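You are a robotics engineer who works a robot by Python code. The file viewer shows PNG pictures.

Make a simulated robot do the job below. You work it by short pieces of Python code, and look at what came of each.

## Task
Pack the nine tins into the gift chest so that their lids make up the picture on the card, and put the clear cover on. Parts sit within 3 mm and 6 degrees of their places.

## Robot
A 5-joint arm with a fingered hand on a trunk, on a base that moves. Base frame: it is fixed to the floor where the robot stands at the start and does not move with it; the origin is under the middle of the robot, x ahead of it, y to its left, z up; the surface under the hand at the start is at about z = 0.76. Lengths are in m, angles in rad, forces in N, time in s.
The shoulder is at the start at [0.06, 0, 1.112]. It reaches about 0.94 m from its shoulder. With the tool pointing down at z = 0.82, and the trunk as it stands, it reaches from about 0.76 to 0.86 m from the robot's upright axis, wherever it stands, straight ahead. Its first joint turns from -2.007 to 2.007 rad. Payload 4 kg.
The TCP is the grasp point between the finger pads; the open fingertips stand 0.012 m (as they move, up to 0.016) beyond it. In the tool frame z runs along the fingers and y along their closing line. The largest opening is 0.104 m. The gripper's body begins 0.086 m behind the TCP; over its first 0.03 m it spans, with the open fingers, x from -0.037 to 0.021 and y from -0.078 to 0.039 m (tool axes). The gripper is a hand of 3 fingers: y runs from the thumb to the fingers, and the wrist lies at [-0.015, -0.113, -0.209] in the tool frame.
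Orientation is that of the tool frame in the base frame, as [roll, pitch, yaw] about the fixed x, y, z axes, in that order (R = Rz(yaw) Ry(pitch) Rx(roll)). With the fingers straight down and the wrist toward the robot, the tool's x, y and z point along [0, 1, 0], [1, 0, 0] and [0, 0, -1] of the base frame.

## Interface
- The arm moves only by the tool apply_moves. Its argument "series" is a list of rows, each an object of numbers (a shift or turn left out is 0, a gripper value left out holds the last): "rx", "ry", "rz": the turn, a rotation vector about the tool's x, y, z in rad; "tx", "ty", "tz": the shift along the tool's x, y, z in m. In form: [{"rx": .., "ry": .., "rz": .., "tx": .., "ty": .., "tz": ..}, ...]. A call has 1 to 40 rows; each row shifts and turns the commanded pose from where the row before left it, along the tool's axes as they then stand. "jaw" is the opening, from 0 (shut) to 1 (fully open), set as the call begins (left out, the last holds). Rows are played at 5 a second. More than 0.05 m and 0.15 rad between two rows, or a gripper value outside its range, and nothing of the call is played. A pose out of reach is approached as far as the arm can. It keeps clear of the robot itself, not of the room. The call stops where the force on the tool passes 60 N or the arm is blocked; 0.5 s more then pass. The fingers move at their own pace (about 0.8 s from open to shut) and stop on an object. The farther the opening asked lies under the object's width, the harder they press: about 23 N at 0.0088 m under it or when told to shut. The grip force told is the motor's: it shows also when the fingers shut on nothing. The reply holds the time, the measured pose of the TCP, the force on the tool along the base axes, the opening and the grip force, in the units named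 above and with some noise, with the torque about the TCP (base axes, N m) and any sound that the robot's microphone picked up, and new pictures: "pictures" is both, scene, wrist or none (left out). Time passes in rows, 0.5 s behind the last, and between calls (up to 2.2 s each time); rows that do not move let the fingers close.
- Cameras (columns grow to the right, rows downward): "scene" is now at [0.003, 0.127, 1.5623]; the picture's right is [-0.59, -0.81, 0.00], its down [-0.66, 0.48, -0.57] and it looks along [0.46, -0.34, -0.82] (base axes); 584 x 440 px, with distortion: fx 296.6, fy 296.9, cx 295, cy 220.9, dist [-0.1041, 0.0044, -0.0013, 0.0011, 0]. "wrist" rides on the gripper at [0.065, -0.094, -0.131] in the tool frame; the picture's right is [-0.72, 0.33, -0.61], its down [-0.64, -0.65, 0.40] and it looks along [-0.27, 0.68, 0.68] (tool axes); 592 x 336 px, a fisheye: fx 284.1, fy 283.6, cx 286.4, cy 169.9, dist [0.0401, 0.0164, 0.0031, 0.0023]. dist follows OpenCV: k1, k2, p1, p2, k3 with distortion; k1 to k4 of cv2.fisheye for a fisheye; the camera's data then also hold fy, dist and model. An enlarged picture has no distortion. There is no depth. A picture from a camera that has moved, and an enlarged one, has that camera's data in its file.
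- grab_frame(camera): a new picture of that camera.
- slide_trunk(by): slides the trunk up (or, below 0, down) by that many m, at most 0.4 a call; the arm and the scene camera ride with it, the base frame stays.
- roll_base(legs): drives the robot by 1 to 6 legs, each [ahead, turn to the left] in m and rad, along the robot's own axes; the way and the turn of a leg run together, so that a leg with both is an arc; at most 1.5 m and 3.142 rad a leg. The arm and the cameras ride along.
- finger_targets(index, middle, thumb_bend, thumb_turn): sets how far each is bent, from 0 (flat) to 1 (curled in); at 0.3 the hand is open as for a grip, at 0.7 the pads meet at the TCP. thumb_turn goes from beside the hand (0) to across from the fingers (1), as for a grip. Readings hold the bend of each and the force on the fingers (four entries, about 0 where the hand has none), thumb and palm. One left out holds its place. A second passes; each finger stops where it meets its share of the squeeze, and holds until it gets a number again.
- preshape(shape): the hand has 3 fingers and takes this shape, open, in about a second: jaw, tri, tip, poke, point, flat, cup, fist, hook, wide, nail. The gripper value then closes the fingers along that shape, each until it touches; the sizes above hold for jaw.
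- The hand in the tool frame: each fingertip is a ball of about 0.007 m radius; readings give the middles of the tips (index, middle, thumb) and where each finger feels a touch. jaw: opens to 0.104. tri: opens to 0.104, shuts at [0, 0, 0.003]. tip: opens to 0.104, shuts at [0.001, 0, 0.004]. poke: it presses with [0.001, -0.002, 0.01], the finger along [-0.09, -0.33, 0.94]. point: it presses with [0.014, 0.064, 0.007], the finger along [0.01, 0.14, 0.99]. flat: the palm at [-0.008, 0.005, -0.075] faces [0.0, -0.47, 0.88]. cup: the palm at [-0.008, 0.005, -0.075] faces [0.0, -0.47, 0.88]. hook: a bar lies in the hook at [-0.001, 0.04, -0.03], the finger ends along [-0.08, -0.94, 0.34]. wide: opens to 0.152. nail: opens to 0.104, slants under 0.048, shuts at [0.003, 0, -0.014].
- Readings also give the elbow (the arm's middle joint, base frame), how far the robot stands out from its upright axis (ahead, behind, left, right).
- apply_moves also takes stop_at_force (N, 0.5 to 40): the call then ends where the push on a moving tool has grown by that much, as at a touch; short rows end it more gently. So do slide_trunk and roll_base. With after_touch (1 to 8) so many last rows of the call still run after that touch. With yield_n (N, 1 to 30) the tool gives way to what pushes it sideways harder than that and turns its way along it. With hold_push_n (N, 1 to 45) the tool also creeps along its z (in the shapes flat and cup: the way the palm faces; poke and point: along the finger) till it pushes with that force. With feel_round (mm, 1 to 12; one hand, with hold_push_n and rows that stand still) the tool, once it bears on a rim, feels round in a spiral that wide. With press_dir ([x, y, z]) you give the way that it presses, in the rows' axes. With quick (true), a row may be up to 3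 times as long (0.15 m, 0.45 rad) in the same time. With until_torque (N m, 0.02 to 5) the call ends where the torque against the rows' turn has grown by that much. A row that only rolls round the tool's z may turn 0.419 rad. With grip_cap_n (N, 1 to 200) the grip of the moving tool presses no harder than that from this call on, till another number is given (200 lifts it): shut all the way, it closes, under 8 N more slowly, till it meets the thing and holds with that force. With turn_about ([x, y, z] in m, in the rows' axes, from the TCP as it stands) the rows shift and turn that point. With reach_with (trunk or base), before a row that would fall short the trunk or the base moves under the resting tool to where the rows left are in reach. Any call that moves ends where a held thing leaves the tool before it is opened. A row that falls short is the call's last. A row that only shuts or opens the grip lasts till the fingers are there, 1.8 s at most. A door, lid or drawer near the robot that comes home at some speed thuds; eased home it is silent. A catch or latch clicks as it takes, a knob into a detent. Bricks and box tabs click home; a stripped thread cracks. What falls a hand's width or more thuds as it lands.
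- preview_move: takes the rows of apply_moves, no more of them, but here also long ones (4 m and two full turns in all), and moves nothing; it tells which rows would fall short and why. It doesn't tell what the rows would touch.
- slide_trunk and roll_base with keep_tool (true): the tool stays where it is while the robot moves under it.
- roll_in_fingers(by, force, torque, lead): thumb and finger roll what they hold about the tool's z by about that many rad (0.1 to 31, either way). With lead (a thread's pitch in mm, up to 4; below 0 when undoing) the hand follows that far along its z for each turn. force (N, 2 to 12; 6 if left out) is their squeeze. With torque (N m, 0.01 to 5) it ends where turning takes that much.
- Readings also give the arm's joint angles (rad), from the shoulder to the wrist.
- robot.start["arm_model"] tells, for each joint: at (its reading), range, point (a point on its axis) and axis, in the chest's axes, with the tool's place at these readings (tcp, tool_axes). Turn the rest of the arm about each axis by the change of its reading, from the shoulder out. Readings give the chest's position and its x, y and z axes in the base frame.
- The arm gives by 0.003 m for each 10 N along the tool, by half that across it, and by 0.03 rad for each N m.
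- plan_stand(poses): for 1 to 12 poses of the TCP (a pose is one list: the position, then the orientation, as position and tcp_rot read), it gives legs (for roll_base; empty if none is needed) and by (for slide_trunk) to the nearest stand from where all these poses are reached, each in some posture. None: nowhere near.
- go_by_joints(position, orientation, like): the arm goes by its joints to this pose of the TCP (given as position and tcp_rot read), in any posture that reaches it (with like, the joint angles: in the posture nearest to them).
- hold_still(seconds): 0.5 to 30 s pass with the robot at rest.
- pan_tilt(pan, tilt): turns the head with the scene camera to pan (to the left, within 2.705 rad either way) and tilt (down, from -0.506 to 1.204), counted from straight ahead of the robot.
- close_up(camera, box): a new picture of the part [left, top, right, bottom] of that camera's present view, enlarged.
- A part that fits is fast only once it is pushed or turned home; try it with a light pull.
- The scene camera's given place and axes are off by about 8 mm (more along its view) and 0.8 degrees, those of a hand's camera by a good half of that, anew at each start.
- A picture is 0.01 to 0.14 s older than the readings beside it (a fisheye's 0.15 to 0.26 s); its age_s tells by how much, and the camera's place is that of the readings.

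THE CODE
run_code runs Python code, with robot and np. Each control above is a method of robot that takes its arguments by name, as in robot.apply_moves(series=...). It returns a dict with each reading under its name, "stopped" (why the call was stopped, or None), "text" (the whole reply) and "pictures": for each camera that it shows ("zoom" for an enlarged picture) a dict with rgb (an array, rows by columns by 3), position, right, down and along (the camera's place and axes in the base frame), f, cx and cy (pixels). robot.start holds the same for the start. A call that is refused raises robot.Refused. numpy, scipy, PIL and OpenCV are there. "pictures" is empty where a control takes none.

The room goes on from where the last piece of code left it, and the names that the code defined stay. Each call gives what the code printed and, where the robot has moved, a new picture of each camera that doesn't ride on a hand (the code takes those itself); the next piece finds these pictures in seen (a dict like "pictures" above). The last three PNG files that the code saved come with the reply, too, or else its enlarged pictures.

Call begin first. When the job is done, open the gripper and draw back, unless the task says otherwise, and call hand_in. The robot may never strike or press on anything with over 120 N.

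Request:
begin()

```text
The code runs in /workdir/runs/start0.
time_s: 0.0
position: [0.5646, 0.0189, 1.0184]
tcp_rot: [-3.141, -0.003, 1.573]
force: [-0.3, 0.7, 0.0]
torque: [-0.02, -0.03, 0.01]
grip_width: 0.1034
gripper_force: 0.1
shape: jaw
bend: [0.3, 0.3, 0.3, 0.97]
finger forces: [0.0, 0.0, 0.0, 0.0, 0.0, 0.0]
fingertips: [[0.0055, 0.0586, 0.0032], [-0.0112, 0.0591, 0.0045], [0.0, -0.059, 0.002]]
joint angles: [-0.007, 0.194, 0.0, 2.11, 0.0, 0.194, 0.005]
elbow: [0.1587, -0.001, 1.4402]
trunk travel left (down, up): [-0.625, 0.365]
robot x, y, heading: [-0.0043, 0.0021, -0.001]
stands out: [0.64, 0.286, 0.326, 0.326]
chest position: [-0.0002, 0.0003, 1.1124]
chest axes: [[1.0, 0.0, 0.0], [0.0, 1.0, -0.0001], [0.0, 0.0001, 1.0]]
head pan, tilt: [-0.632, 0.962]
at 0 s; pictures: scene
```

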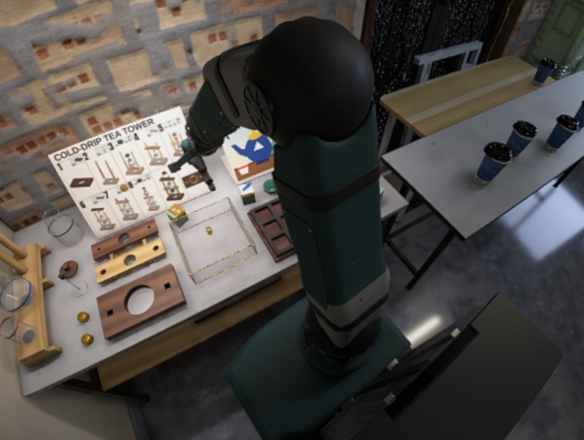

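```python
from PIL import Image
import cv2, json
def show(p,name):
    Image.fromarray(p['rgb']).save(name)
for k,v in robot.start.items():
    if k not in('pictures','text'): print(k,v)
r=robot.close_up(camera='scene',box=[150,100,330,290]); show(r['pictures']['zoom'],'a.png')
print({k:v for k,v in r['pictures']['zoom'].items() if k!='rgb'}, r['pictures']['zoom']['rgb'].shape)
r=robot.grab_frame(camera='wrist'); show(r['pictures']['wrist'],'b.png')
print({k:v for k,v in r['pictures']['wrist'].items() if k!='rgb'})
```

```text
stopped None
time_s 0.0
position [0.5646, 0.0189, 1.0184]
tcp_rot [-3.141, -0.003, 1.573]
force [-0.3, 0.7, 0.0]
torque [-0.02, -0.03, 0.01]
grip_width 0.1034
gripper_force 0.1
shape jaw
bend [0.3, 0.3, 0.3, 0.97]
finger forces [0.0, 0.0, 0.0, 0.0, 0.0, 0.0]
fingertips [[0.0055, 0.0586, 0.0032], [-0.0112, 0.0591, 0.0045], [0.0, -0.059, 0.002]]
joint angles [-0.007, 0.194, 0.0, 2.11, 0.0, 0.194, 0.005]
elbow [0.1587, -0.001, 1.4402]
trunk travel left (down, up) [-0.625, 0.365]
robot x, y, heading [-0.0043, 0.0021, -0.001]
stands out [0.64, 0.286, 0.326, 0.326]
chest position [-0.0002, 0.0003, 1.1124]
chest axes [[1.0, 0.0, 0.0], [0.0, 1.0, -0.0001], [0.0, 0.0001, 1.0]]
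head pan, tilt [-0.632, 0.962]
arm_model {'at': [-0.00628, 0.19321, 0.0, 2.10958, 0.0, 0.19286, 0.00524], 'range': [[-1.95477, 1.95477], [-0.31416, 2.70526], [0.0, 0.0], [0.03491, 2.56563], [0.0, 0.0], [-2.00713, 2.00713], [-3.00197, 3.00197]], 'point': [[0.06, -0.0001, -0.0999], [0.06, -0.0001, 0.0001], [0.0795, 0.0, 0.1], [0.1618, 0.0005, 0.3259], [0.2712, 0.0012, 0.2779], [0.4506, 0.0023, 0.1167], [0.4927, 0.0026, 0.0608]], 'axis': [[0.0, 0.0001, -1.0], [-0.0063, 1.0, 0.0001], [0.0, 0.0, 0.0], [-0.0063, 1.0, 0.0001], [0.0, 0.0, 0.0], [-0.0063, 1.0, 0.0001], [0.6018, 0.0038, -0.7986]], 'slides': [False, False, False, False, False, False, False], 'tcp': [0.564, 0.0184, -0.0925], 'tool_axes': [[-0.0021, 1.0, 0.0032], [1.0, 0.0021, 0.0], [0.0, 0.0032, -1.0]]}
{'position': array([0.003 , 0.127 , 1.5623]), 'right': array([-5.902e-01, -8.073e-01,  1.000e-04]), 'down': array([-0.662 ,  0.4839, -0.5723]), 'along': array([ 0.462 , -0.3378, -0.82  ]), 'f': 663.4, 'cx': 422.2, 'cy': 282.4, 'age_s': 0.123} (443, 584, 3)
{'position': array([0.471 , 0.0822, 1.1533]), 'right': array([ 0.3292, -0.7201,  0.6107]), 'down': array([-0.6506, -0.6418, -0.406 ]), 'along': array([ 0.6843, -0.2636, -0.6798]), 'f': 284.1, 'cx': 286.4, 'cy': 169.9, 'fy': 283.6, 'dist': array([0.0401, 0.0164, 0.0031, 0.0023]), 'model': 'fisheye', 'age_s': 0.224}
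at 0 s; pictures: a.png, b.png
```

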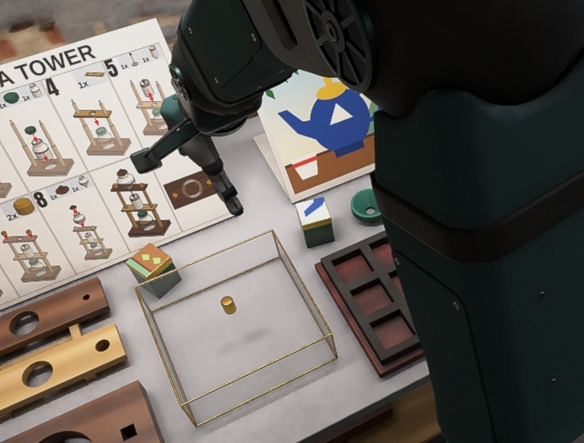

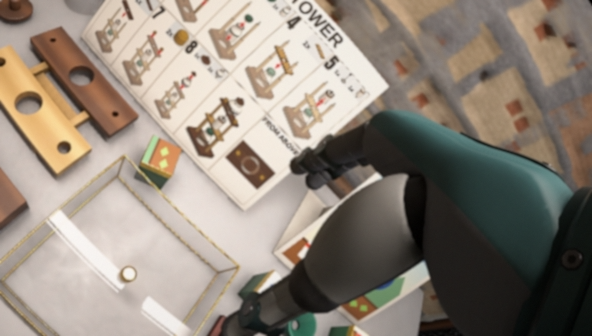

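```python
from scipy.spatial.transform import Rotation as Rot
from scipy.optimize import least_squares
AM=robot.start['arm_model']
def Rm(rpy): return Rot.from_euler('xyz',rpy).as_matrix()
def rpy(R): return Rot.from_matrix(R).as_euler('xyz')
def rv(v): return Rot.from_rotvec(v).as_matrix()
def fk_chest(q):
    p=np.array(AM['tcp'],float); R=np.array(AM['tool_axes'],float).T
    for i in [6,5,3,1,0]:
        a=np.array(AM['axis'][i]); a=a/np.linalg.norm(a); o=np.array(AM['point'][i])
        M=rv(a*(q[i]-AM['at'][i])); p=o+M@(p-o); R=M@R
    return p,R
S=dict(robot.start)
def upd(r):
    global S
    for k,v in r.items():
        if k!='pictures': S[k]=v
    return r
def fk(q,s=None):
    s=s or S
    C=np.array(s['chest axes']).T; c=np.array(s['chest position'])
    p,R=fk_chest(q); return c+C@p, C@R
print(fk(S['joint angles']), Rm(S['tcp_rot']))
def brief(r=None):
    r=r or S
    print({k:r.get(k) for k in ['stopped','time_s','position','tcp_rot','force','grip_width','gripper_force','joint angles','robot x, y, heading']})
r=robot.pan_tilt(pan=-0.3,tilt=0.95); upd(r); print(r['text'])
r=robot.preview_move(series=[{'rz':0.5}]); print(r['text'])
r=robot.preview_move(series=[{'tx':0.2}]); print(r['text'])
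```

```text
(array([0.56329574, 0.01904172, 1.01919998]), array([[-0.00300474,  0.99999491, -0.00235176],
       [ 0.99999848,  0.00301165,  0.00293907],
       [ 0.00294613, -0.00234962, -0.99999804]])) [[-2.20366151e-03  9.99997392e-01 -5.99263119e-04]
 [ 9.99993072e-01  2.20544899e-03  2.99868168e-03]
 [ 2.99999550e-03 -5.92650888e-04 -9.99995324e-01]]
time_s: 1.2
position: [0.5647, 0.0189, 1.0184]
tcp_rot: [-3.141, -0.003, 1.573]
force: [-0.7, 0.1, 0.2]
torque: [0.02, -0.02, 0.03]
grip_width: 0.1034
gripper_force: 0.1
shape: jaw
bend: [0.3, 0.3, 0.3, 0.97]
finger forces: [0.0, 0.0, 0.1, 0.1, 0.0, 0.0]
fingertips: [[0.0055, 0.0586, 0.0032], [-0.0112, 0.0591, 0.0045], [0.0, -0.059, 0.002]]
joint angles: [-0.007, 0.194, 0.0, 2.11, 0.0, 0.194, 0.005]
elbow: [0.1587, -0.001, 1.4402]
trunk travel left (down, up): [-0.625, 0.365]
robot x, y, heading: [-0.0043, 0.0021, -0.001]
stands out: [0.64, 0.286, 0.326, 0.326]
chest position: [-0.0002, 0.0003, 1.1124]
chest axes: [[1.0, 0.0, 0.0], [0.0, 1.0, -0.0001], [0.0, 0.0001, 1.0]]
head pan, tilt: [-0.3, 0.948]
would fall short: row 1 (row 1: the arm can't take that pose from this posture; short by 0.001 m and 0.489 rad; no clear posture reaches the last pose from here; with reach_with the robot looks for a place from which the rows are in reach)
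fingertips at the last pose, as now bent (base frame): [[0.618, -0.004, 1.016], [0.611, -0.019, 1.015], [0.512, 0.047, 1.018]]
would fall short: row 1 (row 1: the arm can't take that pose from this posture; short by 0.182 m and 0.017 rad; no clear posture reaches the last pose from here; it does with the tool turned by [0.192, 0.192, 0.0] rad about the base axes; with reach_with the robot looks for a place from which the rows are in reach)
fingertips at the last pose, as now bent (base frame): [[0.622, 0.225, 1.017], [0.623, 0.208, 1.016], [0.505, 0.218, 1.018]]
at 1 s; pictures: scene
```

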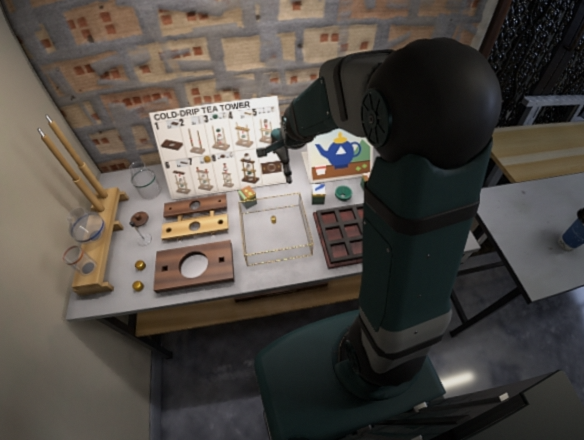

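```python
def ray(p,u,v):
    f=p['f']; fy=p.get('fy',f)
    if 'dist' in p:
        K=np.array([[f,0,p['cx']],[0,fy,p['cy']],[0,0,1]]); pt=np.array([[[u,v]]],float)
        if p.get('model')=='fisheye': x,y=cv2.fisheye.undistortPoints(pt,K,np.array(p['dist'],float))[0,0]
        else: x,y=cv2.undistortPointsIter(pt,K,np.array(p['dist'],float),None,None,(3,50,1e-9))[0,0]
    else: x,y=(u-p['cx'])/f,(v-p['cy'])/fy
    d=x*np.array(p['right'])+y*np.array(p['down'])+np.array(p['along'])
    return np.array(p['position']),d/np.linalg.norm(d)
def bp(p,u,v,z):
    o,d=ray(p,u,v); return o+d*(z-o[2])/d[2]
def proj(p,X):
    X=np.atleast_2d(X)-np.array(p['position']); M=np.array([p['right'],p['down'],p['along']]); c=X@M.T
    f=p['f']; fy=p.get('fy',f); K=np.array([[f,0,p['cx']],[0,fy,p['cy']],[0,0,1]])
    if 'dist' in p:
        if p.get('model')=='fisheye': return cv2.fisheye.projectPoints(c[None],np.zeros(3),np.zeros(3),K,np.array(p['dist'],float))[0].reshape(-1,2)
        return cv2.projectPoints(c,np.zeros(3),np.zeros(3),K,np.array(p['dist'],float))[0].reshape(-1,2)
    return np.c_[f*c[:,0]/c[:,2]+p['cx'],fy*c[:,1]/c[:,2]+p['cy']]
np.set_printoptions(precision=4,suppress=True,linewidth=160)
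p=seen['scene']; print({k:v for k,v in p.items() if k!='rgb'})
for n,uv in dict(posterL=(168,198),posterR=(285,183),tower=(95,260),tablefl=(68,318),tablef=(330,278),tabler=(478,245),chest=(340,245),tin=(248,202),card=(312,182),wall=(130,168)).items(): print(n,bp(p,*uv,0.76))
```

```text
{'position': array([0.0155, 0.1497, 1.5634]), 'right': array([-0.2953, -0.9554,  0.0001]), 'down': array([-0.7759,  0.2398, -0.5835]), 'along': array([ 0.5574, -0.1724, -0.8121]), 'f': 296.6, 'cx': 295.0, 'cy': 220.9, 'fy': 296.9, 'dist': array([-0.1041,  0.0044, -0.0013,  0.0011,  0.    ]), 'model': 'radial', 'age_s': 0.115}
posterL [0.7993 0.3876 0.76  ]
posterR [ 0.7416 -0.0363  0.76  ]
tower [0.6083 0.6388 0.76  ]
tablefl [0.4294 0.7119 0.76  ]
tablef [ 0.3388 -0.0582  0.76  ]
tabler [ 0.2963 -0.5651  0.76  ]
chest [ 0.4354 -0.129   0.76  ]
tin [0.6935 0.1126 0.76  ]
card [ 0.717  -0.1329  0.76  ]
wall [1.01   0.5336 0.76  ]
at 1 s; pictures: none, as the robot has not moved
```

```python
def cur():
    return np.array(S['position'],float), Rm(S['tcp_rot'])
def rows_from(poses,start=None):
    p,R=start or cur(); rows=[]
    for p2,R2 in poses:
        t=R.T@(p2-p); w=Rot.from_matrix(R.T@R2).as_rotvec()
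        rows.append(dict(tx=float(t[0]),ty=float(t[1]),tz=float(t[2]),rx=float(w[0]),ry=float(w[1]),rz=float(w[2])))
        p,R=p2,R2
    return rows
def jpath(q1,dl=0.035,da=0.1,q0=None):
    q0=np.array(S['joint angles'] if q0 is None else q0,float); q1=np.array(q1,float)
    n=1
    while True:
        P=[fk(q0+(q1-q0)*k/n) for k in range(n+1)]
        if all(np.linalg.norm(a[0]-b[0])<=dl and Rot.from_matrix(a[1].T@b[1]).magnitude()<=da for a,b in zip(P,P[1:])): return P
        n+=1
def jmove(q1,dl=0.035,da=0.1,**kw):
    P=jpath(q1,dl,da); rows=rows_from(P[1:],P[0])
    for i in range(0,len(rows),40):
        r=upd(robot.apply_moves(series=rows[i:i+40],**kw))
        if r['stopped']: print('STOP',r['stopped']); break
    return r
q=np.array(S['joint angles']); q[0]=-0.8
r=jmove(q); print(r['text'])
r=upd(robot.pan_tilt(pan=-0.65,tilt=0.95)); 
r=robot.close_up(camera='scene',box=[170,120,400,290]); show(r['pictures']['zoom'],'a.png')
```

```text
time_s: 4.2
position: [0.4014, 0.3708, 1.0201]
tcp_rot: [-3.142, 0.002, 2.371]
force: [-0.4, -0.1, 0.3]
torque: [0.02, 0.0, -0.01]
grip_width: 0.1034
gripper_force: 0.1
shape: jaw
bend: [0.3, 0.3, 0.3, 0.97]
finger forces: [0.1, 0.0, 0.0, 0.1, 0.0, 0.0]
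fingertips: [[0.0055, 0.0586, 0.0032], [-0.0112, 0.0591, 0.0045], [0.0, -0.059, 0.002]]
joint angles: [-0.796, 0.192, 0.0, 2.108, 0.0, 0.195, -0.003]
elbow: [0.1314, 0.073, 1.4397]
joints allow a turn about the tool's z of: [0.0, 0.0]
trunk travel left (down, up): [-0.625, 0.365]
robot x, y, heading: [-0.0043, 0.0021, -0.001]
stands out: [0.469, 0.286, 0.428, 0.326]
chest position: [-0.0002, 0.0004, 1.1124]
chest axes: [[1.0, 0.0, 0.0], [0.0, 1.0, -0.0002], [0.0, 0.0002, 1.0]]
head pan, tilt: [-0.3, 0.948]
at 5 s; pictures: scene, a.png
```

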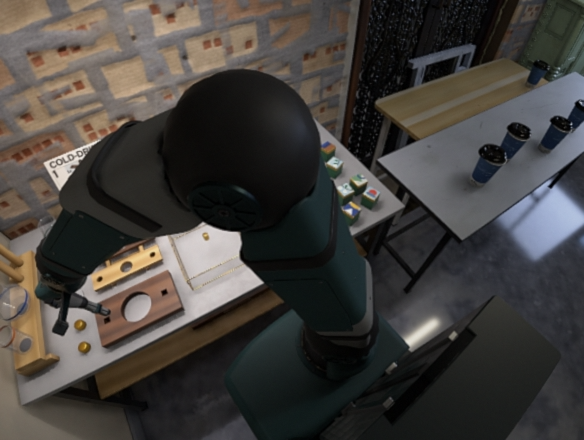

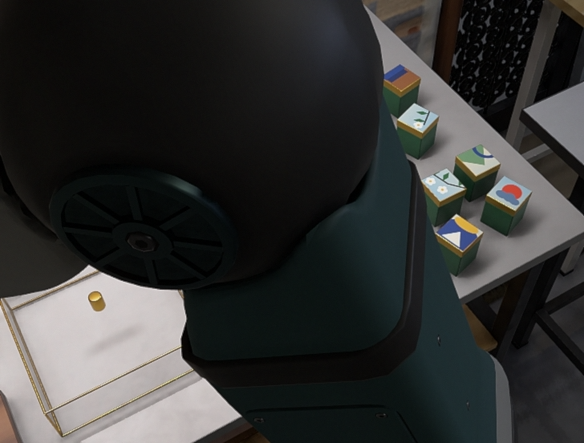

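```python
q=np.array(S['joint angles']); q[0]=1.45
r=jmove(q); brief()
r=upd(robot.pan_tilt(pan=-0.65,tilt=0.95)); sc0=r['pictures']['scene']
r=robot.close_up(camera='scene',box=[170,120,400,290]); show(r['pictures']['zoom'],'a.png'); z0=r['pictures']['zoom']
```

```text
{'stopped': None, 'time_s': 12.6, 'position': [0.1329, -0.4992, 1.0209], 'tcp_rot': [3.137, 0.002, 0.119], 'force': [0.4, -0.2, 0.6], 'grip_width': 0.1034, 'gripper_force': 0.0, 'joint angles': [1.456, 0.188, 0.0, 2.112, 0.0, 0.194, -0.002], 'robot x, y, heading': [-0.0043, 0.0021, -0.001]}
at 14 s; pictures: scene, a.png
```

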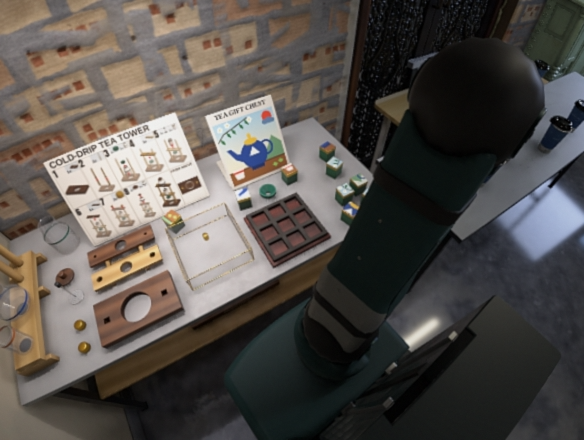

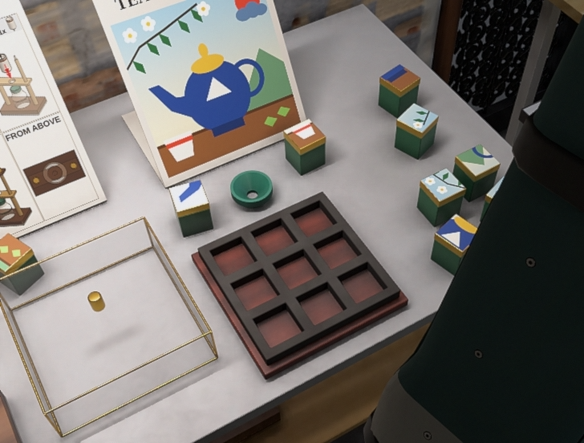

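```python
q=np.array(S['joint angles']); q[0]=1.85
r=jmove(q); brief()
def zoom(box,name=None,cam='scene'):
    z=robot.close_up(camera=cam,box=[int(b) for b in box])['pictures']['zoom']
    if name: show(z,name)
    return z
zc=zoom([190,90,310,195],'a.png'); zt=zoom([290,135,400,230],'b.png'); zch=zoom([230,175,345,275],'c.png')
```

```text
{'stopped': None, 'time_s': 15.4, 'position': [-0.0637, -0.4893, 1.0201], 'tcp_rot': [3.141, 0.001, -0.275], 'force': [-0.5, 0.0, 0.4], 'grip_width': 0.1034, 'gripper_force': 0.1, 'joint angles': [1.848, 0.192, 0.0, 2.108, 0.0, 0.194, 0.0], 'robot x, y, heading': [-0.0043, 0.0021, -0.001]}
at 15 s; pictures: scene, a.png, b.png, c.png
```

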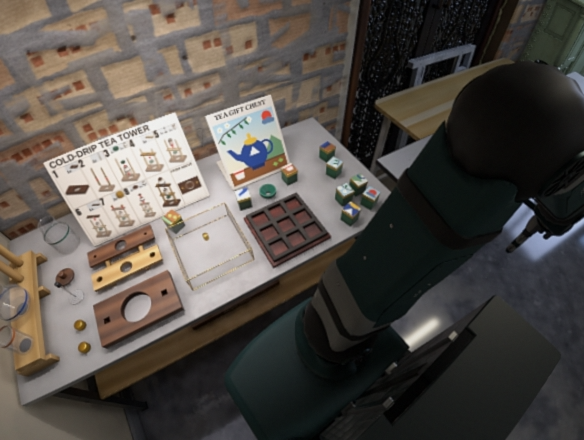

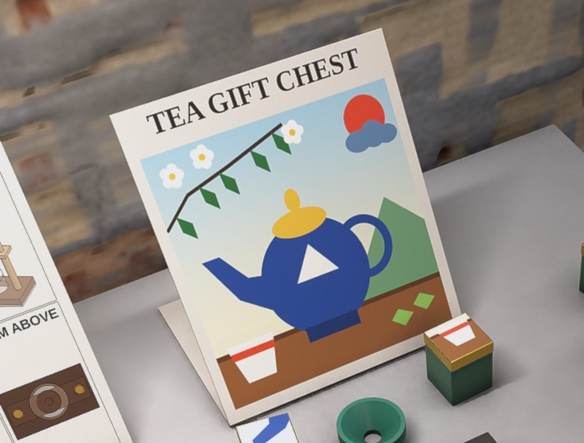

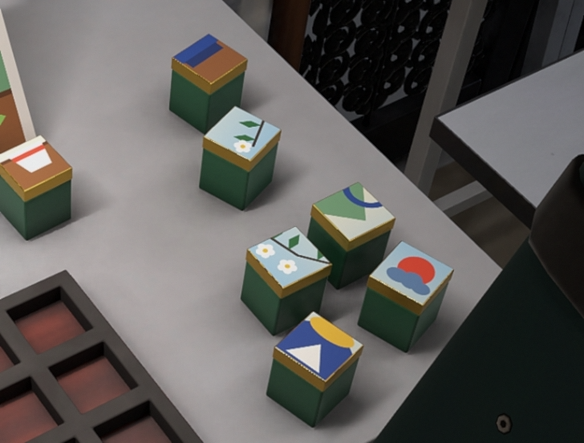

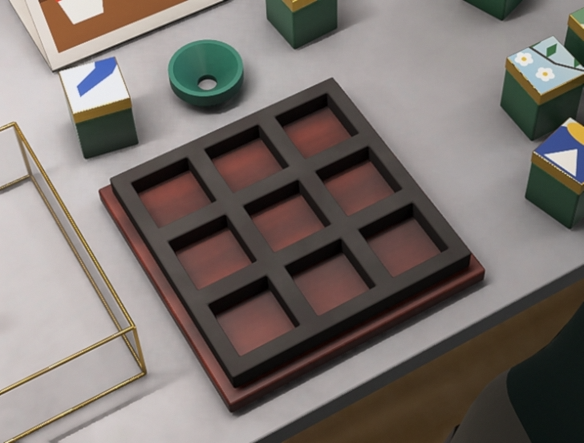

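```python
import os
print(os.cpu_count(), cv2.__version__)
def rect(p,x0,x1,y0,y1,z,res=0.0005):
    # top view: up = +x, left = +y
    xs=np.arange(x1,x0,-res); ys=np.arange(y1,y0,-res)
    X,Y=np.meshgrid(xs,ys,indexing='ij'); P=np.c_[X.ravel(),Y.ravel(),np.full(X.size,z)]
    uv=proj(p,P).astype(np.float32).reshape(len(xs),len(ys),2)
    return cv2.remap(p['rgb'],uv[...,0],uv[...,1],cv2.INTER_CUBIC)
print(zt['f'],zch['f'],zt['rgb'].shape)
for uv in [(111,179),(333,78),(471,256),(238,376)]: print(bp(zch,*uv,0.785))
for uv in [(131,187),(185,157),(213,200),(155,229)]: print(bp(zch,*uv,0.785))
for uv in [(171,59),(209,34),(247,58),(210,84)]: print(bp(zt,*uv,0.805))
Image.fromarray(rect(zch,0.33,0.6,-0.32,-0.05,0.785,0.0003)).save('a.png')
Image.fromarray(rect(zt,0.33,0.66,-0.58,-0.25,0.805,0.0003)).save('b.png')
```

```text
2 4.12.0
1355.8 1303.3 (443, 584, 3)
[ 0.5626 -0.0986  0.785 ]
[ 0.5417 -0.2909  0.785 ]
[ 0.3485 -0.2674  0.785 ]
[ 0.37   -0.0795  0.785 ]
[ 0.5473 -0.1066  0.785 ]
[ 0.5465 -0.1541  0.785 ]
[ 0.5007 -0.1483  0.785 ]
[ 0.5046 -0.1002  0.785 ]
[ 0.6616 -0.4931  0.805 ]
[ 0.6666 -0.5396  0.805 ]
[ 0.6239 -0.5448  0.805 ]
[ 0.6182 -0.4988  0.805 ]
at 15 s; pictures: a.png, b.png
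```

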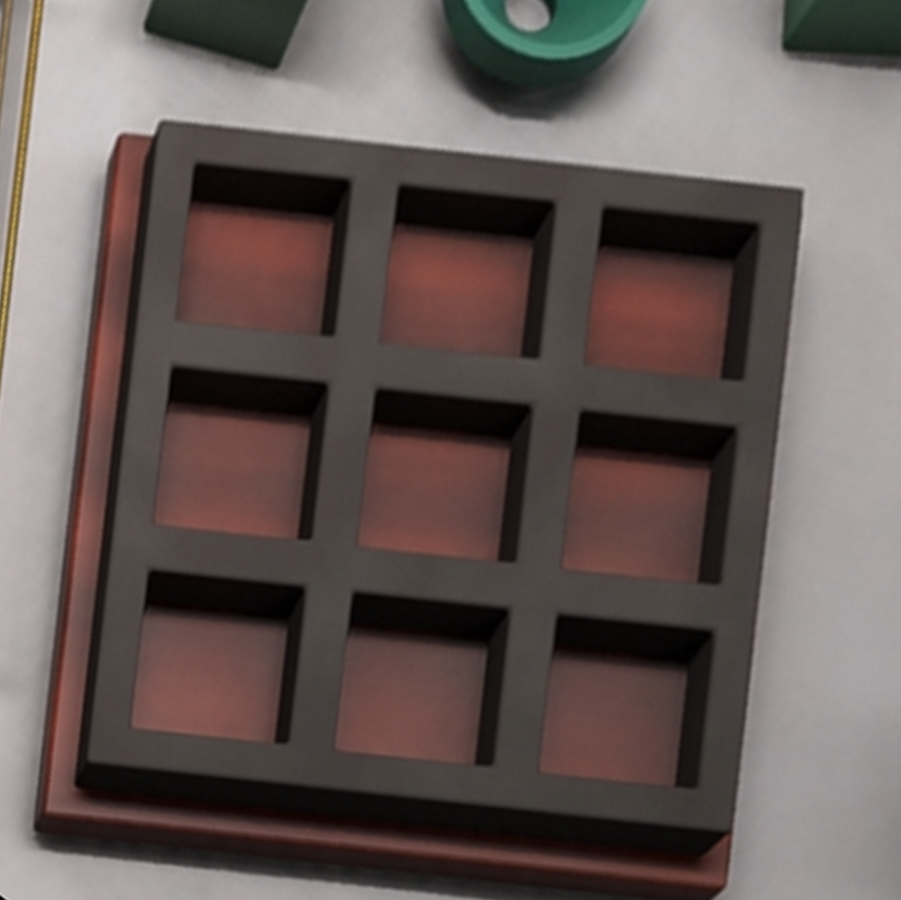

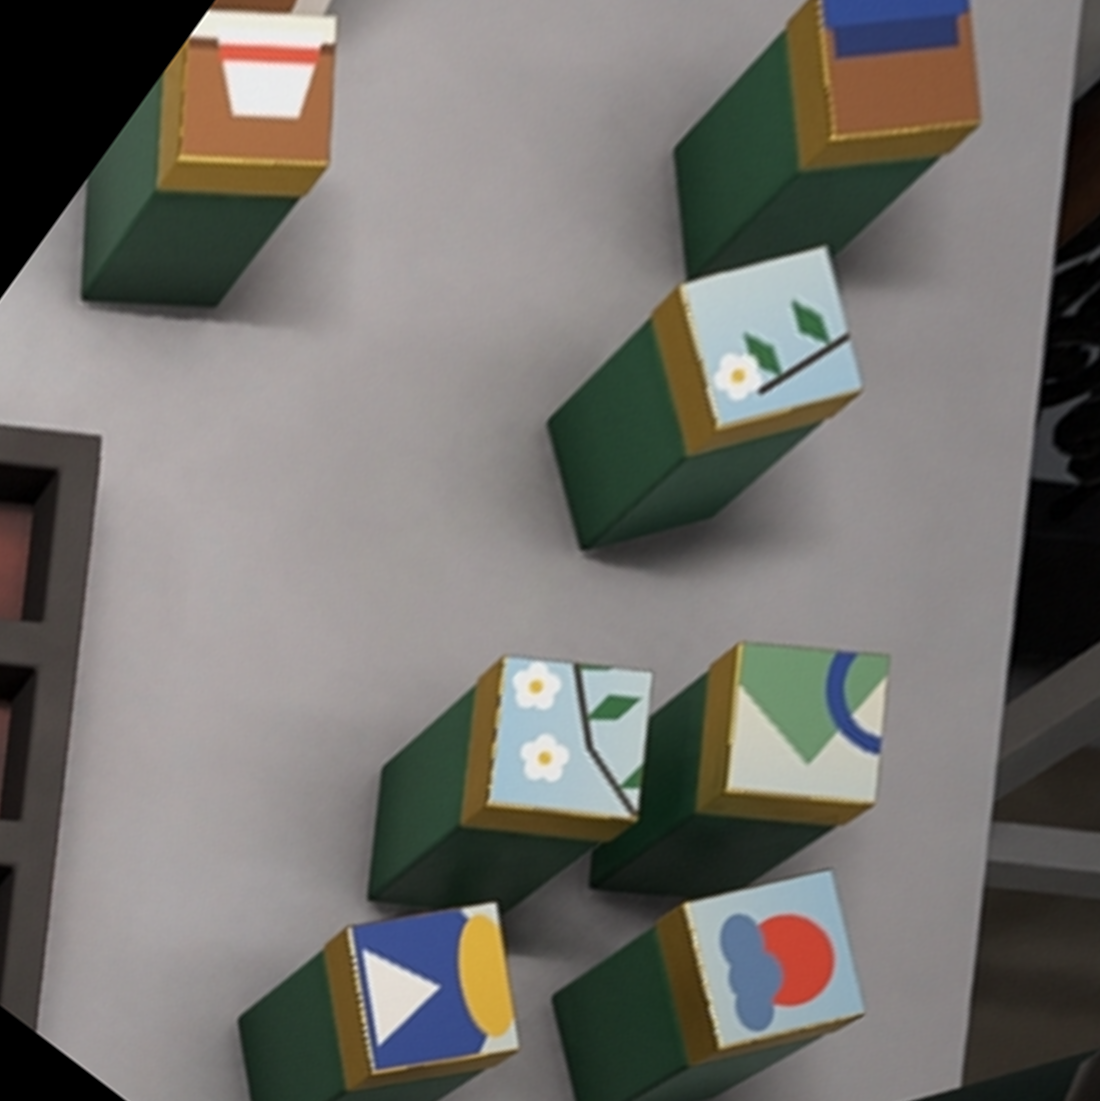

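```python
views=[]
for pan,tilt in [(0.9,0.9),(1.8,0.9),(2.7,0.9),(-2.7,0.9)]:
    r=upd(robot.pan_tilt(pan=pan,tilt=tilt)); views.append(r['pictures']['scene'])
im=np.vstack([np.hstack([views[0]['rgb'],views[1]['rgb']]),np.hstack([views[2]['rgb'],views[3]['rgb']])])
Image.fromarray(im).save('a.png')
q=np.array(S['joint angles']); q[0]=0.0
r=jmove(q); brief()
for pan,tilt in [(-1.8,0.9),(-1.3,0.9)]:
    r=upd(robot.pan_tilt(pan=pan,tilt=tilt)); views.append(r['pictures']['scene'])
Image.fromarray(np.hstack([views[4]['rgb'],views[5]['rgb']])).save('b.png')
```

```text
{'stopped': None, 'time_s': 31.2, 'position': [0.5624, 0.0167, 1.0178], 'tcp_rot': [-3.138, 0.0, 1.573], 'force': [-0.1, -0.3, 0.1], 'grip_width': 0.1034, 'gripper_force': 0.0, 'joint angles': [-0.003, 0.19, 0.0, 2.114, 0.0, 0.195, -0.002], 'robot x, y, heading': [-0.0043, 0.0021, -0.001]}
at 34 s; pictures: scene, a.png, b.png
```

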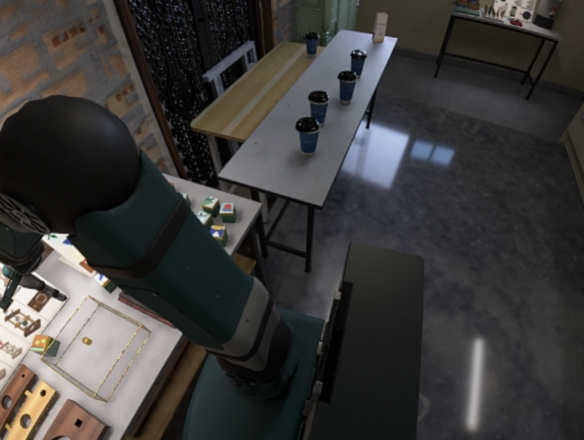

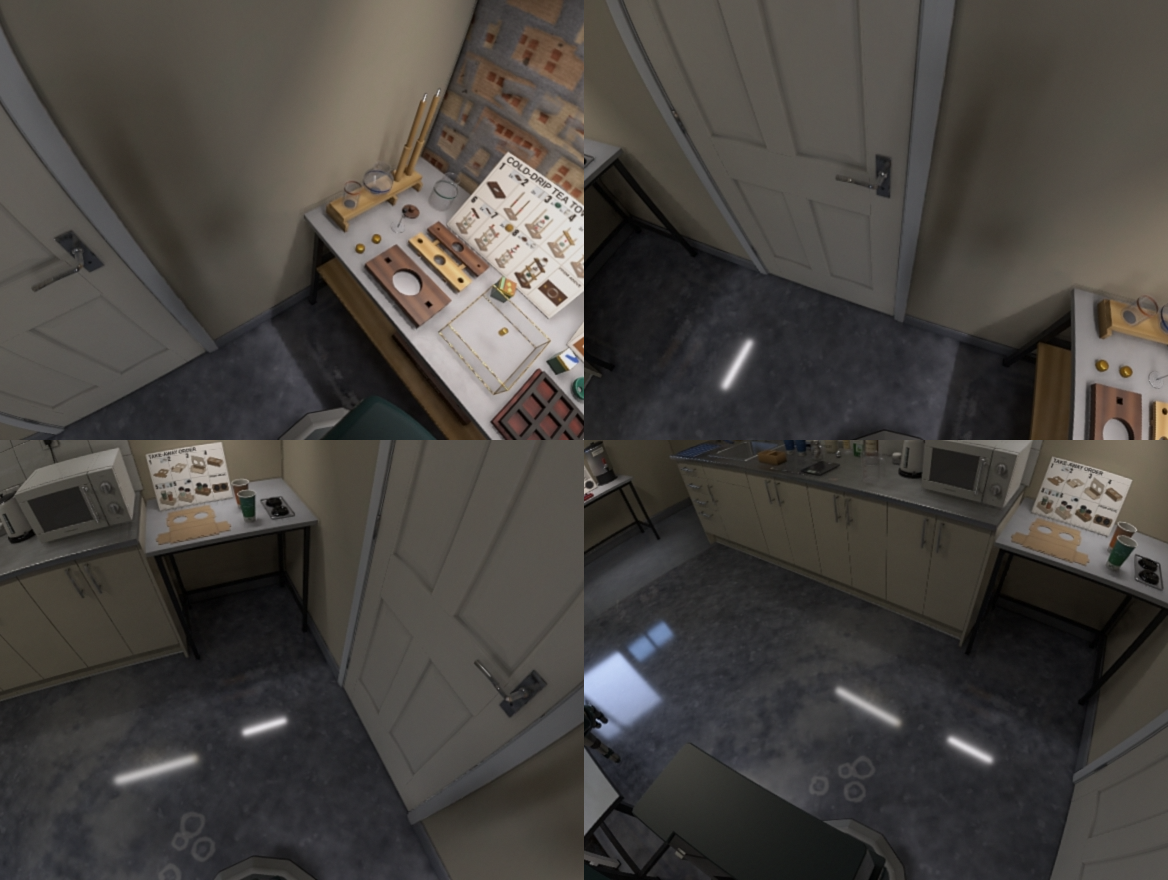

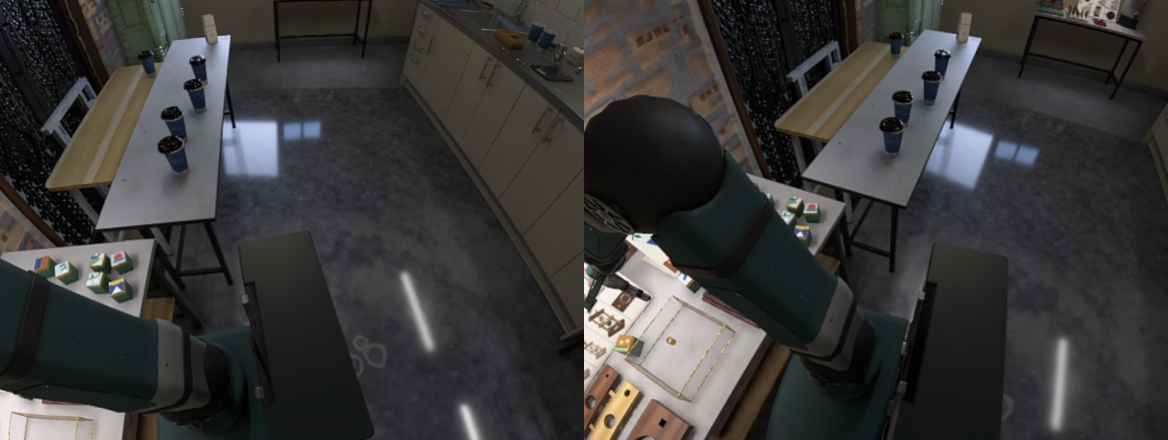

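```python
q=np.array(S['joint angles']); q[0]=1.85
r=jmove(q); brief()
SC=None
def scene():
    global SC
    SC=robot.grab_frame(camera='scene')['pictures']['scene']; return SC
def zoom_at(X,half=60,name=None,p=None):
    p=p or SC
    c=(np.array(X)-p['position'])@np.array([p['right'],p['down'],p['along']]).T
    if c[2]<0.05 or abs(c[0]/c[2])>1.25 or abs(c[1]/c[2])>0.95: return None
    u,v=proj(p,X)[0]; hw,hh=half,half*0.755
    if not(10<u<574 and 10<v<430): return None
    u=min(max(u,hw),584-hw); v=min(max(v,hh),440-hh)
    return zoom([u-hw,v-hh,u+hw,v+hh],name)
CAL=[]
targets=[(0.80,0.28,0.86),(0.78,0.07,0.86),(0.75,-0.24,0.86),(0.5,-0.45,0.8),(0.46,-0.19,0.78)]
def collect(poses):
    for pan,tilt in poses:
        upd(robot.pan_tilt(pan=pan,tilt=tilt)); upd(robot.hold_still(seconds=0.5)); p=scene()
        zs=[z for z in (zoom_at(t,62) for t in targets) if z is not None]
        CAL.append(dict(p=p,zs=zs,S=dict(S))); print(pan,tilt,len(zs),p['position'])
collect([(-0.65,0.95),(0.1,0.75),(-0.9,0.55),(0.5,1.15)])
upd(robot.slide_trunk(by=0.25)); brief()
collect([(-0.65,1.0),(0.3,0.7),(-1.1,1.15)])
```

```text
{'stopped': None, 'time_s': 40.0, 'position': [-0.0601, -0.4861, 1.0169], 'tcp_rot': [-3.132, -0.004, -0.277], 'force': [-0.2, -0.9, 0.5], 'grip_width': 0.1034, 'gripper_force': 0.2, 'joint angles': [1.843, 0.192, 0.0, 2.117, 0.0, 0.194, 0.005], 'robot x, y, heading': [-0.0043, 0.0021, -0.001]}
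-0.65 0.95 5 [0.0026 0.1251 1.5632]
0.1 0.75 5 [0.0301 0.1819 1.5803]
-0.9 0.55 5 [0.0015 0.0956 1.5991]
0.5 1.15 4 [-0.0039  0.2035  1.549 ]
{'stopped': None, 'time_s': 52.2, 'position': [-0.0609, -0.4855, 1.2671], 'tcp_rot': [-3.136, -0.002, -0.277], 'force': [0.2, -0.6, -0.3], 'grip_width': 0.1034, 'gripper_force': 0.0, 'joint angles': [1.845, 0.187, 0.0, 2.119, 0.0, 0.197, 0.003], 'robot x, y, heading': [-0.0043, 0.0021, -0.001]}
-0.65 1.0 5 [-0.      0.1273  1.8078]
0.3 0.7 5 [0.0288 0.2002 1.833 ]
-1.1 1.15 5 [-0.031   0.116   1.7972]
at 59 s; pictures: scene, 083_zoom.png, 084_zoom.png, 085_zoom.png
```

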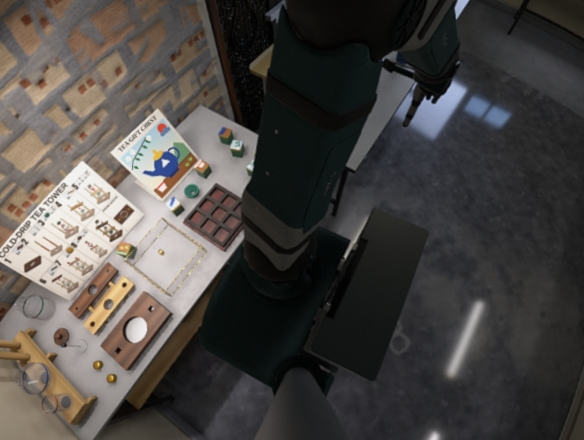

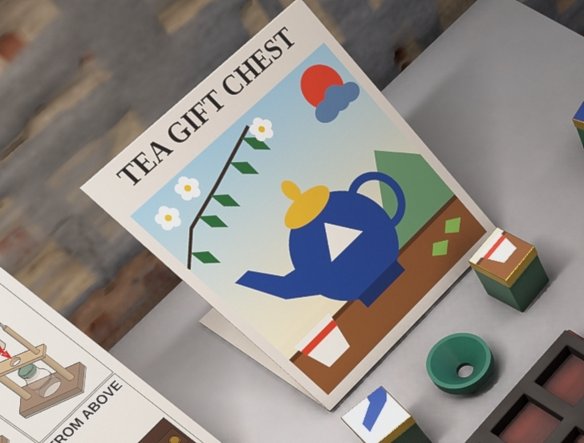

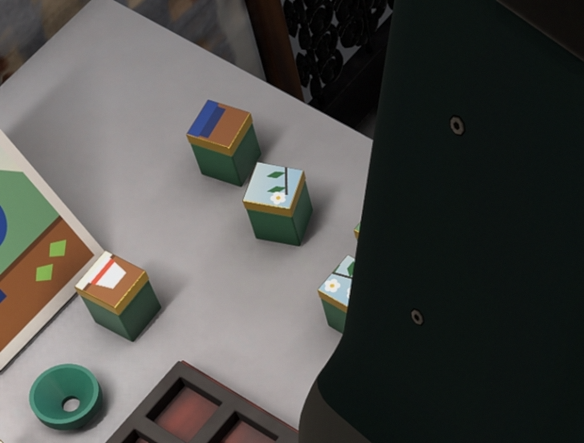

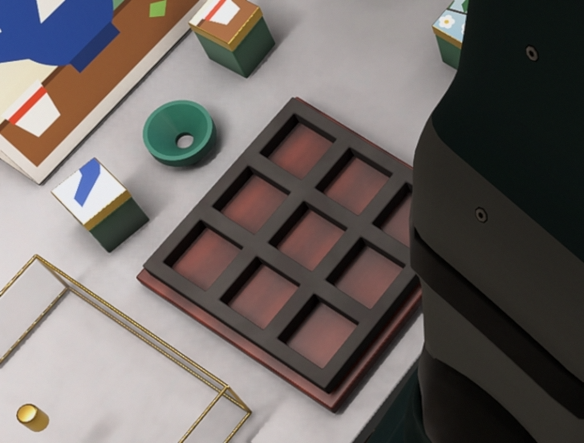

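```python
def tri(obs):
    A=np.zeros((3,3)); b=np.zeros(3); L=[ray(p,u,v) for p,u,v in obs]
    for o,d in L:
        M=np.eye(3)-np.outer(d,d); A+=M; b+=M@o
    X=np.linalg.solve(A,b)
    return X,[round(float(np.linalg.norm(np.cross(X-o,d))),4) for o,d in L]
for z in (0.76,0.9,1.0): print(z,bp(sc0,465,240,z),bp(sc0,382,158,z),bp(views[4],215,220,z),bp(views[4],95,229,z),bp(views[4],229,35,z))
print('legs',bp(views[5],893-584,272,0),bp(views[4],232,283,0))
print('wall',bp(views[0],213,350,0),bp(views[1],903-584,320,0),bp(views[1],765-584,273,0))
print('counter',bp(views[3],965-584,645-440,0),bp(views[3],715-584,543-440,0))
Image.fromarray(np.hstack([CAL[0]['p']['rgb'],CAL[4]['p']['rgb']])).save('a.png')
```

```text
0.76 [ 0.062 -0.623  0.76 ] [ 0.499  -0.6868  0.76  ] [ 0.0491 -0.5979  0.76  ] [ 0.4841 -0.6562  0.76  ] [-0.1416 -2.4037  0.76  ]
0.9 [ 0.0517 -0.4926  0.9   ] [ 0.4126 -0.5454  0.9   ] [ 0.027  -0.4781  0.9   ] [ 0.3865 -0.5262  0.9   ] [-0.1307 -1.9707  0.9   ]
1.0 [ 0.0443 -0.3995  1.    ] [ 0.3508 -0.4443  1.    ] [ 0.0112 -0.3924  1.    ] [ 0.3168 -0.4334  1.    ] [-0.1229 -1.6613  1.    ]
legs [ 0.1093 -0.7522  0.    ] [ 0.1028 -0.7505  0.    ]
wall [-0.092   0.8092  0.    ] [-0.0788  0.8278  0.    ] [-0.9371  0.917   0.    ]
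counter [-1.6484  0.0977  0.    ] [-1.9558 -2.6573  0.    ]
at 59 s; pictures: a.png
```

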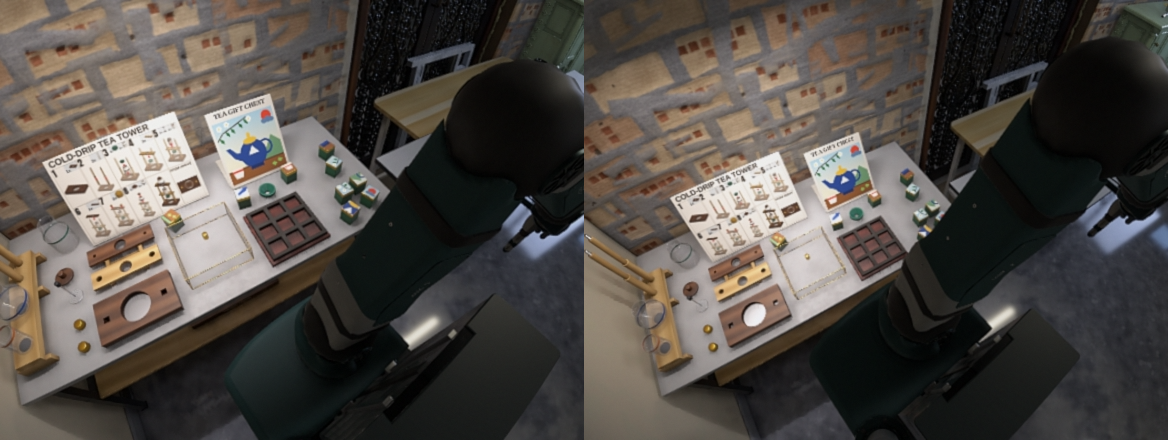

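```python
upd(robot.slide_trunk(by=-0.25)); upd(robot.slide_trunk(by=-0.15)); brief()
collect([(0.2,0.5),(-1.0,0.45),(0.3,1.1),(-0.9,1.15),(-0.55,0.85)])
zl=zoom_at((0.68,0.11,0.8),50,'a.png'); zs_=zoom_at((0.62,-0.14,0.8),50,'b.png'); zcov=zoom_at((0.52,0.05,0.8),75,'c.png')
```

```text
{'stopped': None, 'time_s': 64.8, 'position': [-0.0607, -0.486, 0.8682], 'tcp_rot': [-3.136, -0.002, -0.274], 'force': [-0.8, -0.5, -0.4], 'grip_width': 0.1034, 'gripper_force': 0.0, 'joint angles': [1.845, 0.192, 0.0, 2.119, 0.0, 0.19, 0.003], 'robot x, y, heading': [-0.0043, 0.0021, -0.001]}
0.2 0.5 4 [0.0382 0.1926 1.4558]
-1.0 0.45 4 [-0.0053  0.0875  1.4607]
0.3 1.1 4 [0.0048 0.1929 1.4037]
-0.9 1.15 4 [-0.0203  0.1227  1.4005]
-0.55 0.85 5 [0.0126 0.1285 1.4229]
at 76 s; pictures: scene, a.png, b.png, c.png
```

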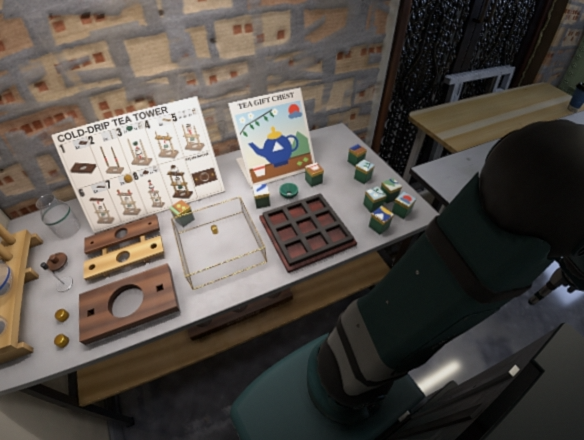

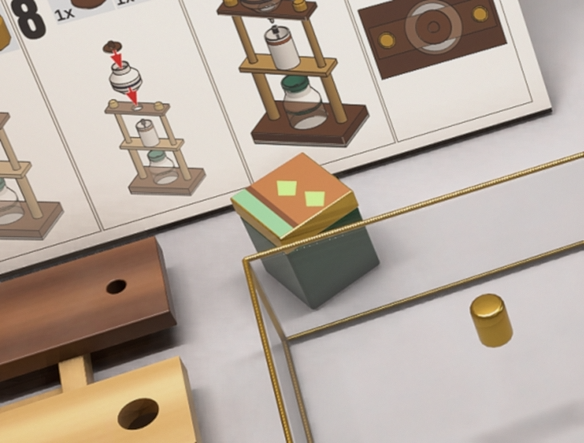

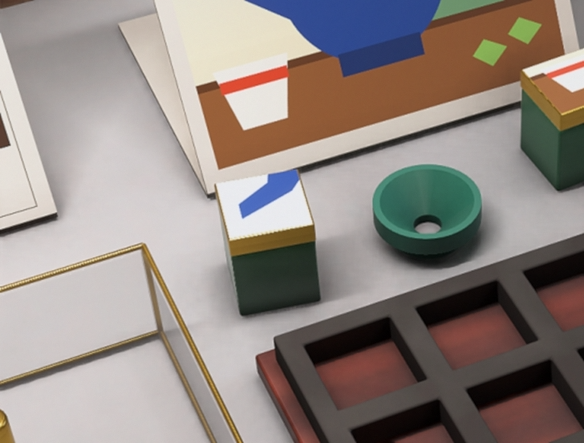

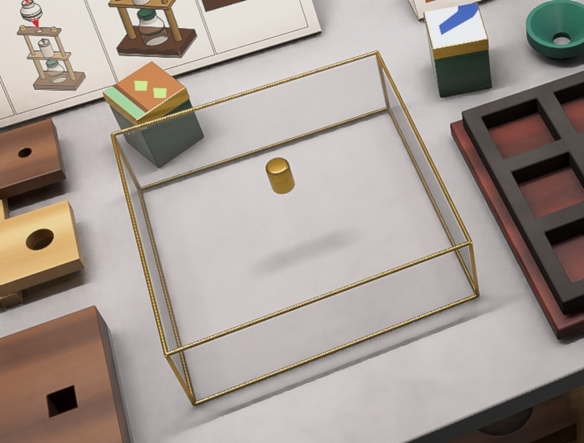

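```python
upd(robot.slide_trunk(by=0.15)); brief()
import pickle
sift=cv2.SIFT_create(contrastThreshold=0.03)
def feats(pics):
    N=[];D=[]
    for z in pics:
        g=cv2.cvtColor(z['rgb'],cv2.COLOR_RGB2GRAY); k,d=sift.detectAndCompute(g,None)
        if d is None: continue
        uv=np.array([x.pt for x in k])-0.25
        N.append(np.c_[(uv[:,0]-z['cx'])/z['f'],(uv[:,1]-z['cy'])/z['f'],np.ones(len(uv))]); D.append(d)
    return np.vstack(N),np.vstack(D)
def camRT(p):
    M=np.array([p['right'],p['down'],p['along']]).T; U,_,Vt=np.linalg.svd(M); return U@Vt,np.array(p['position'],float)
bf=cv2.BFMatcher()
pairs=[]
for ti in range(3):
  F=[]
  for c in CAL:
    # pick the zoom that is centred nearest to this target
    best=min(c['zs'],key=lambda z:np.linalg.norm(proj(z,targets[ti])[0]-[292,221]))
    F.append(feats([best]))
  for i in range(len(CAL)):
    for j in range(i+1,len(CAL)):
        m=[a for a,b in bf.knnMatch(F[i][1],F[j][1],k=2) if a.distance<0.65*b.distance]
        if len(m)<15: continue
        a=F[i][0][[x.queryIdx for x in m]]; b=F[j][0][[x.trainIdx for x in m]]
        H,inl=cv2.findHomography(a[:,:2]*1400,b[:,:2]*1400,cv2.RANSAC,1.0)
        if H is None or inl.sum()<12: continue
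        k=np.where(inl.ravel())[0]; k=k[np.random.permutation(len(k))[:40]]
        pairs.append((i,j,ti,a[k],b[k]))
print(len(pairs))
RT=[camRT(c['p']) for c in CAL]
def res(x):
    out=[]; dR=rv(x[:3]); 
    cams=[(R@dR,t+R@x[3:6]) for R,t in RT]
    for i,j,ti,a,b in pairs:
        pl=x[6:9] if ti<2 else x[9:12]   # plane: x = p0 + p1*y + p2*(z-.86)
        n=np.array([1,-pl[1],-pl[2]]); d0=pl[0]-pl[2]*0.86
        Ri,oi=cams[i]; Rj,oj=cams[j]; d=a@Ri.T; X=oi+d*((d0-n@oi)/(d@n))[:,None]
        c=(X-oj)@Rj; out.append((c[:,:2]/c[:,2:]-b[:,:2]).ravel()*1400)
    return np.concatenate(out)
x0=np.r_[np.zeros(6),0.78,0.1,0.3,0.75,0.1,0.3]
sol=least_squares(res,x0,loss='soft_l1',x_scale=0.01); print(sol.x, np.sqrt(np.mean(sol.fun**2)), np.median(abs(sol.fun)))
print(np.sqrt(np.diag(np.linalg.inv(sol.jac.T@sol.jac))))
k=0
for i,j,ti,a,b in pairs[:30]:
    r_=sol.fun[k:k+2*len(a)].reshape(-1,2); k+=2*len(a); print(i,j,ti,len(a),r_.mean(0),r_.std(0))
```

```text
{'stopped': None, 'time_s': 78.4, 'position': [-0.0616, -0.4852, 1.0167], 'tcp_rot': [-3.136, -0.002, -0.274], 'force': [0.2, -0.1, -0.5], 'grip_width': 0.1034, 'gripper_force': 0.0, 'joint angles': [1.845, 0.19, 0.0, 2.119, 0.0, 0.192, 0.003], 'robot x, y, heading': [-0.0043, 0.0021, -0.001]}
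180
[-0.0019 -0.0037  0.0052 -0.0021  0.0082 -0.01    0.7837  0.1145  0.5798  0.7645  0.1337  0.5835] 3.8002841822471556 0.24999376839448528
[0.     0.     0.     0.     0.     0.     0.0001 0.0007 0.0012 0.0004 0.0017 0.0016]
0 1 0 40 [-0.167   0.2138] [0.2054 0.2599]
0 2 0 31 [-0.1497  0.5021] [1.1817 1.5834]
0 3 0 40 [-0.1412 -0.033 ] [0.3265 0.3626]
0 4 0 40 [0.0326 0.0387] [0.1813 0.204 ]
0 5 0 40 [ 0.1835 -0.089 ] [0.2875 0.2505]
0 6 0 40 [-0.1221  0.1219] [0.331  0.2801]
0 7 0 40 [-0.0254 -0.0826] [0.2647 0.2365]
0 9 0 40 [-0.1297  0.0734] [0.413  0.4304]
0 10 0 38 [-0.3272  0.038 ] [0.4172 0.3266]
0 11 0 40 [-0.092  -0.1342] [0.2338 0.2291]
1 2 0 40 [ 0.1004 -0.2707] [0.5582 0.3298]
1 3 0 40 [ 0.0096 -0.0575] [0.2986 0.3487]
1 4 0 40 [-0.0359 -0.1933] [0.3432 0.4013]
1 5 0 40 [ 0.3562 -0.275 ] [0.2016 0.2501]
1 6 0 40 [-0.2133 -0.1401] [0.3308 0.2823]
1 7 0 40 [ 0.0822 -0.2833] [0.2981 0.3081]
1 9 0 40 [ 0.014  -0.2273] [0.3856 0.3725]
1 10 0 33 [-0.3318 -0.3275] [0.3859 0.3452]
1 11 0 40 [-0.1763 -0.3746] [0.3516 0.231 ]
2 3 0 17 [-0.4319  0.1296] [0.4265 0.4623]
2 4 0 40 [-0.0161  0.0421] [0.3073 0.3406]
2 5 0 40 [ 0.2118 -0.2648] [0.238  0.3794]
2 6 0 33 [-0.1716  0.0959] [0.4152 0.3103]
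2 7 0 40 [-0.1453 -0.1826] [0.318 0.317]
2 8 0 40 [-0.592  -0.0494] [0.496  0.2692]
2 11 0 40 [-0.1944 -0.0281] [0.3713 0.3686]
3 4 0 40 [ 0.25   -0.0842] [0.5072 0.3529]
3 5 0 40 [ 0.3679 -0.206 ] [0.3476 0.4353]
3 6 0 22 [-0.0181 -0.1223] [0.7631 0.3394]
3 7 0 40 [ 0.0224 -0.2522] [0.2985 0.3716]
at 78 s; pictures: scene
```

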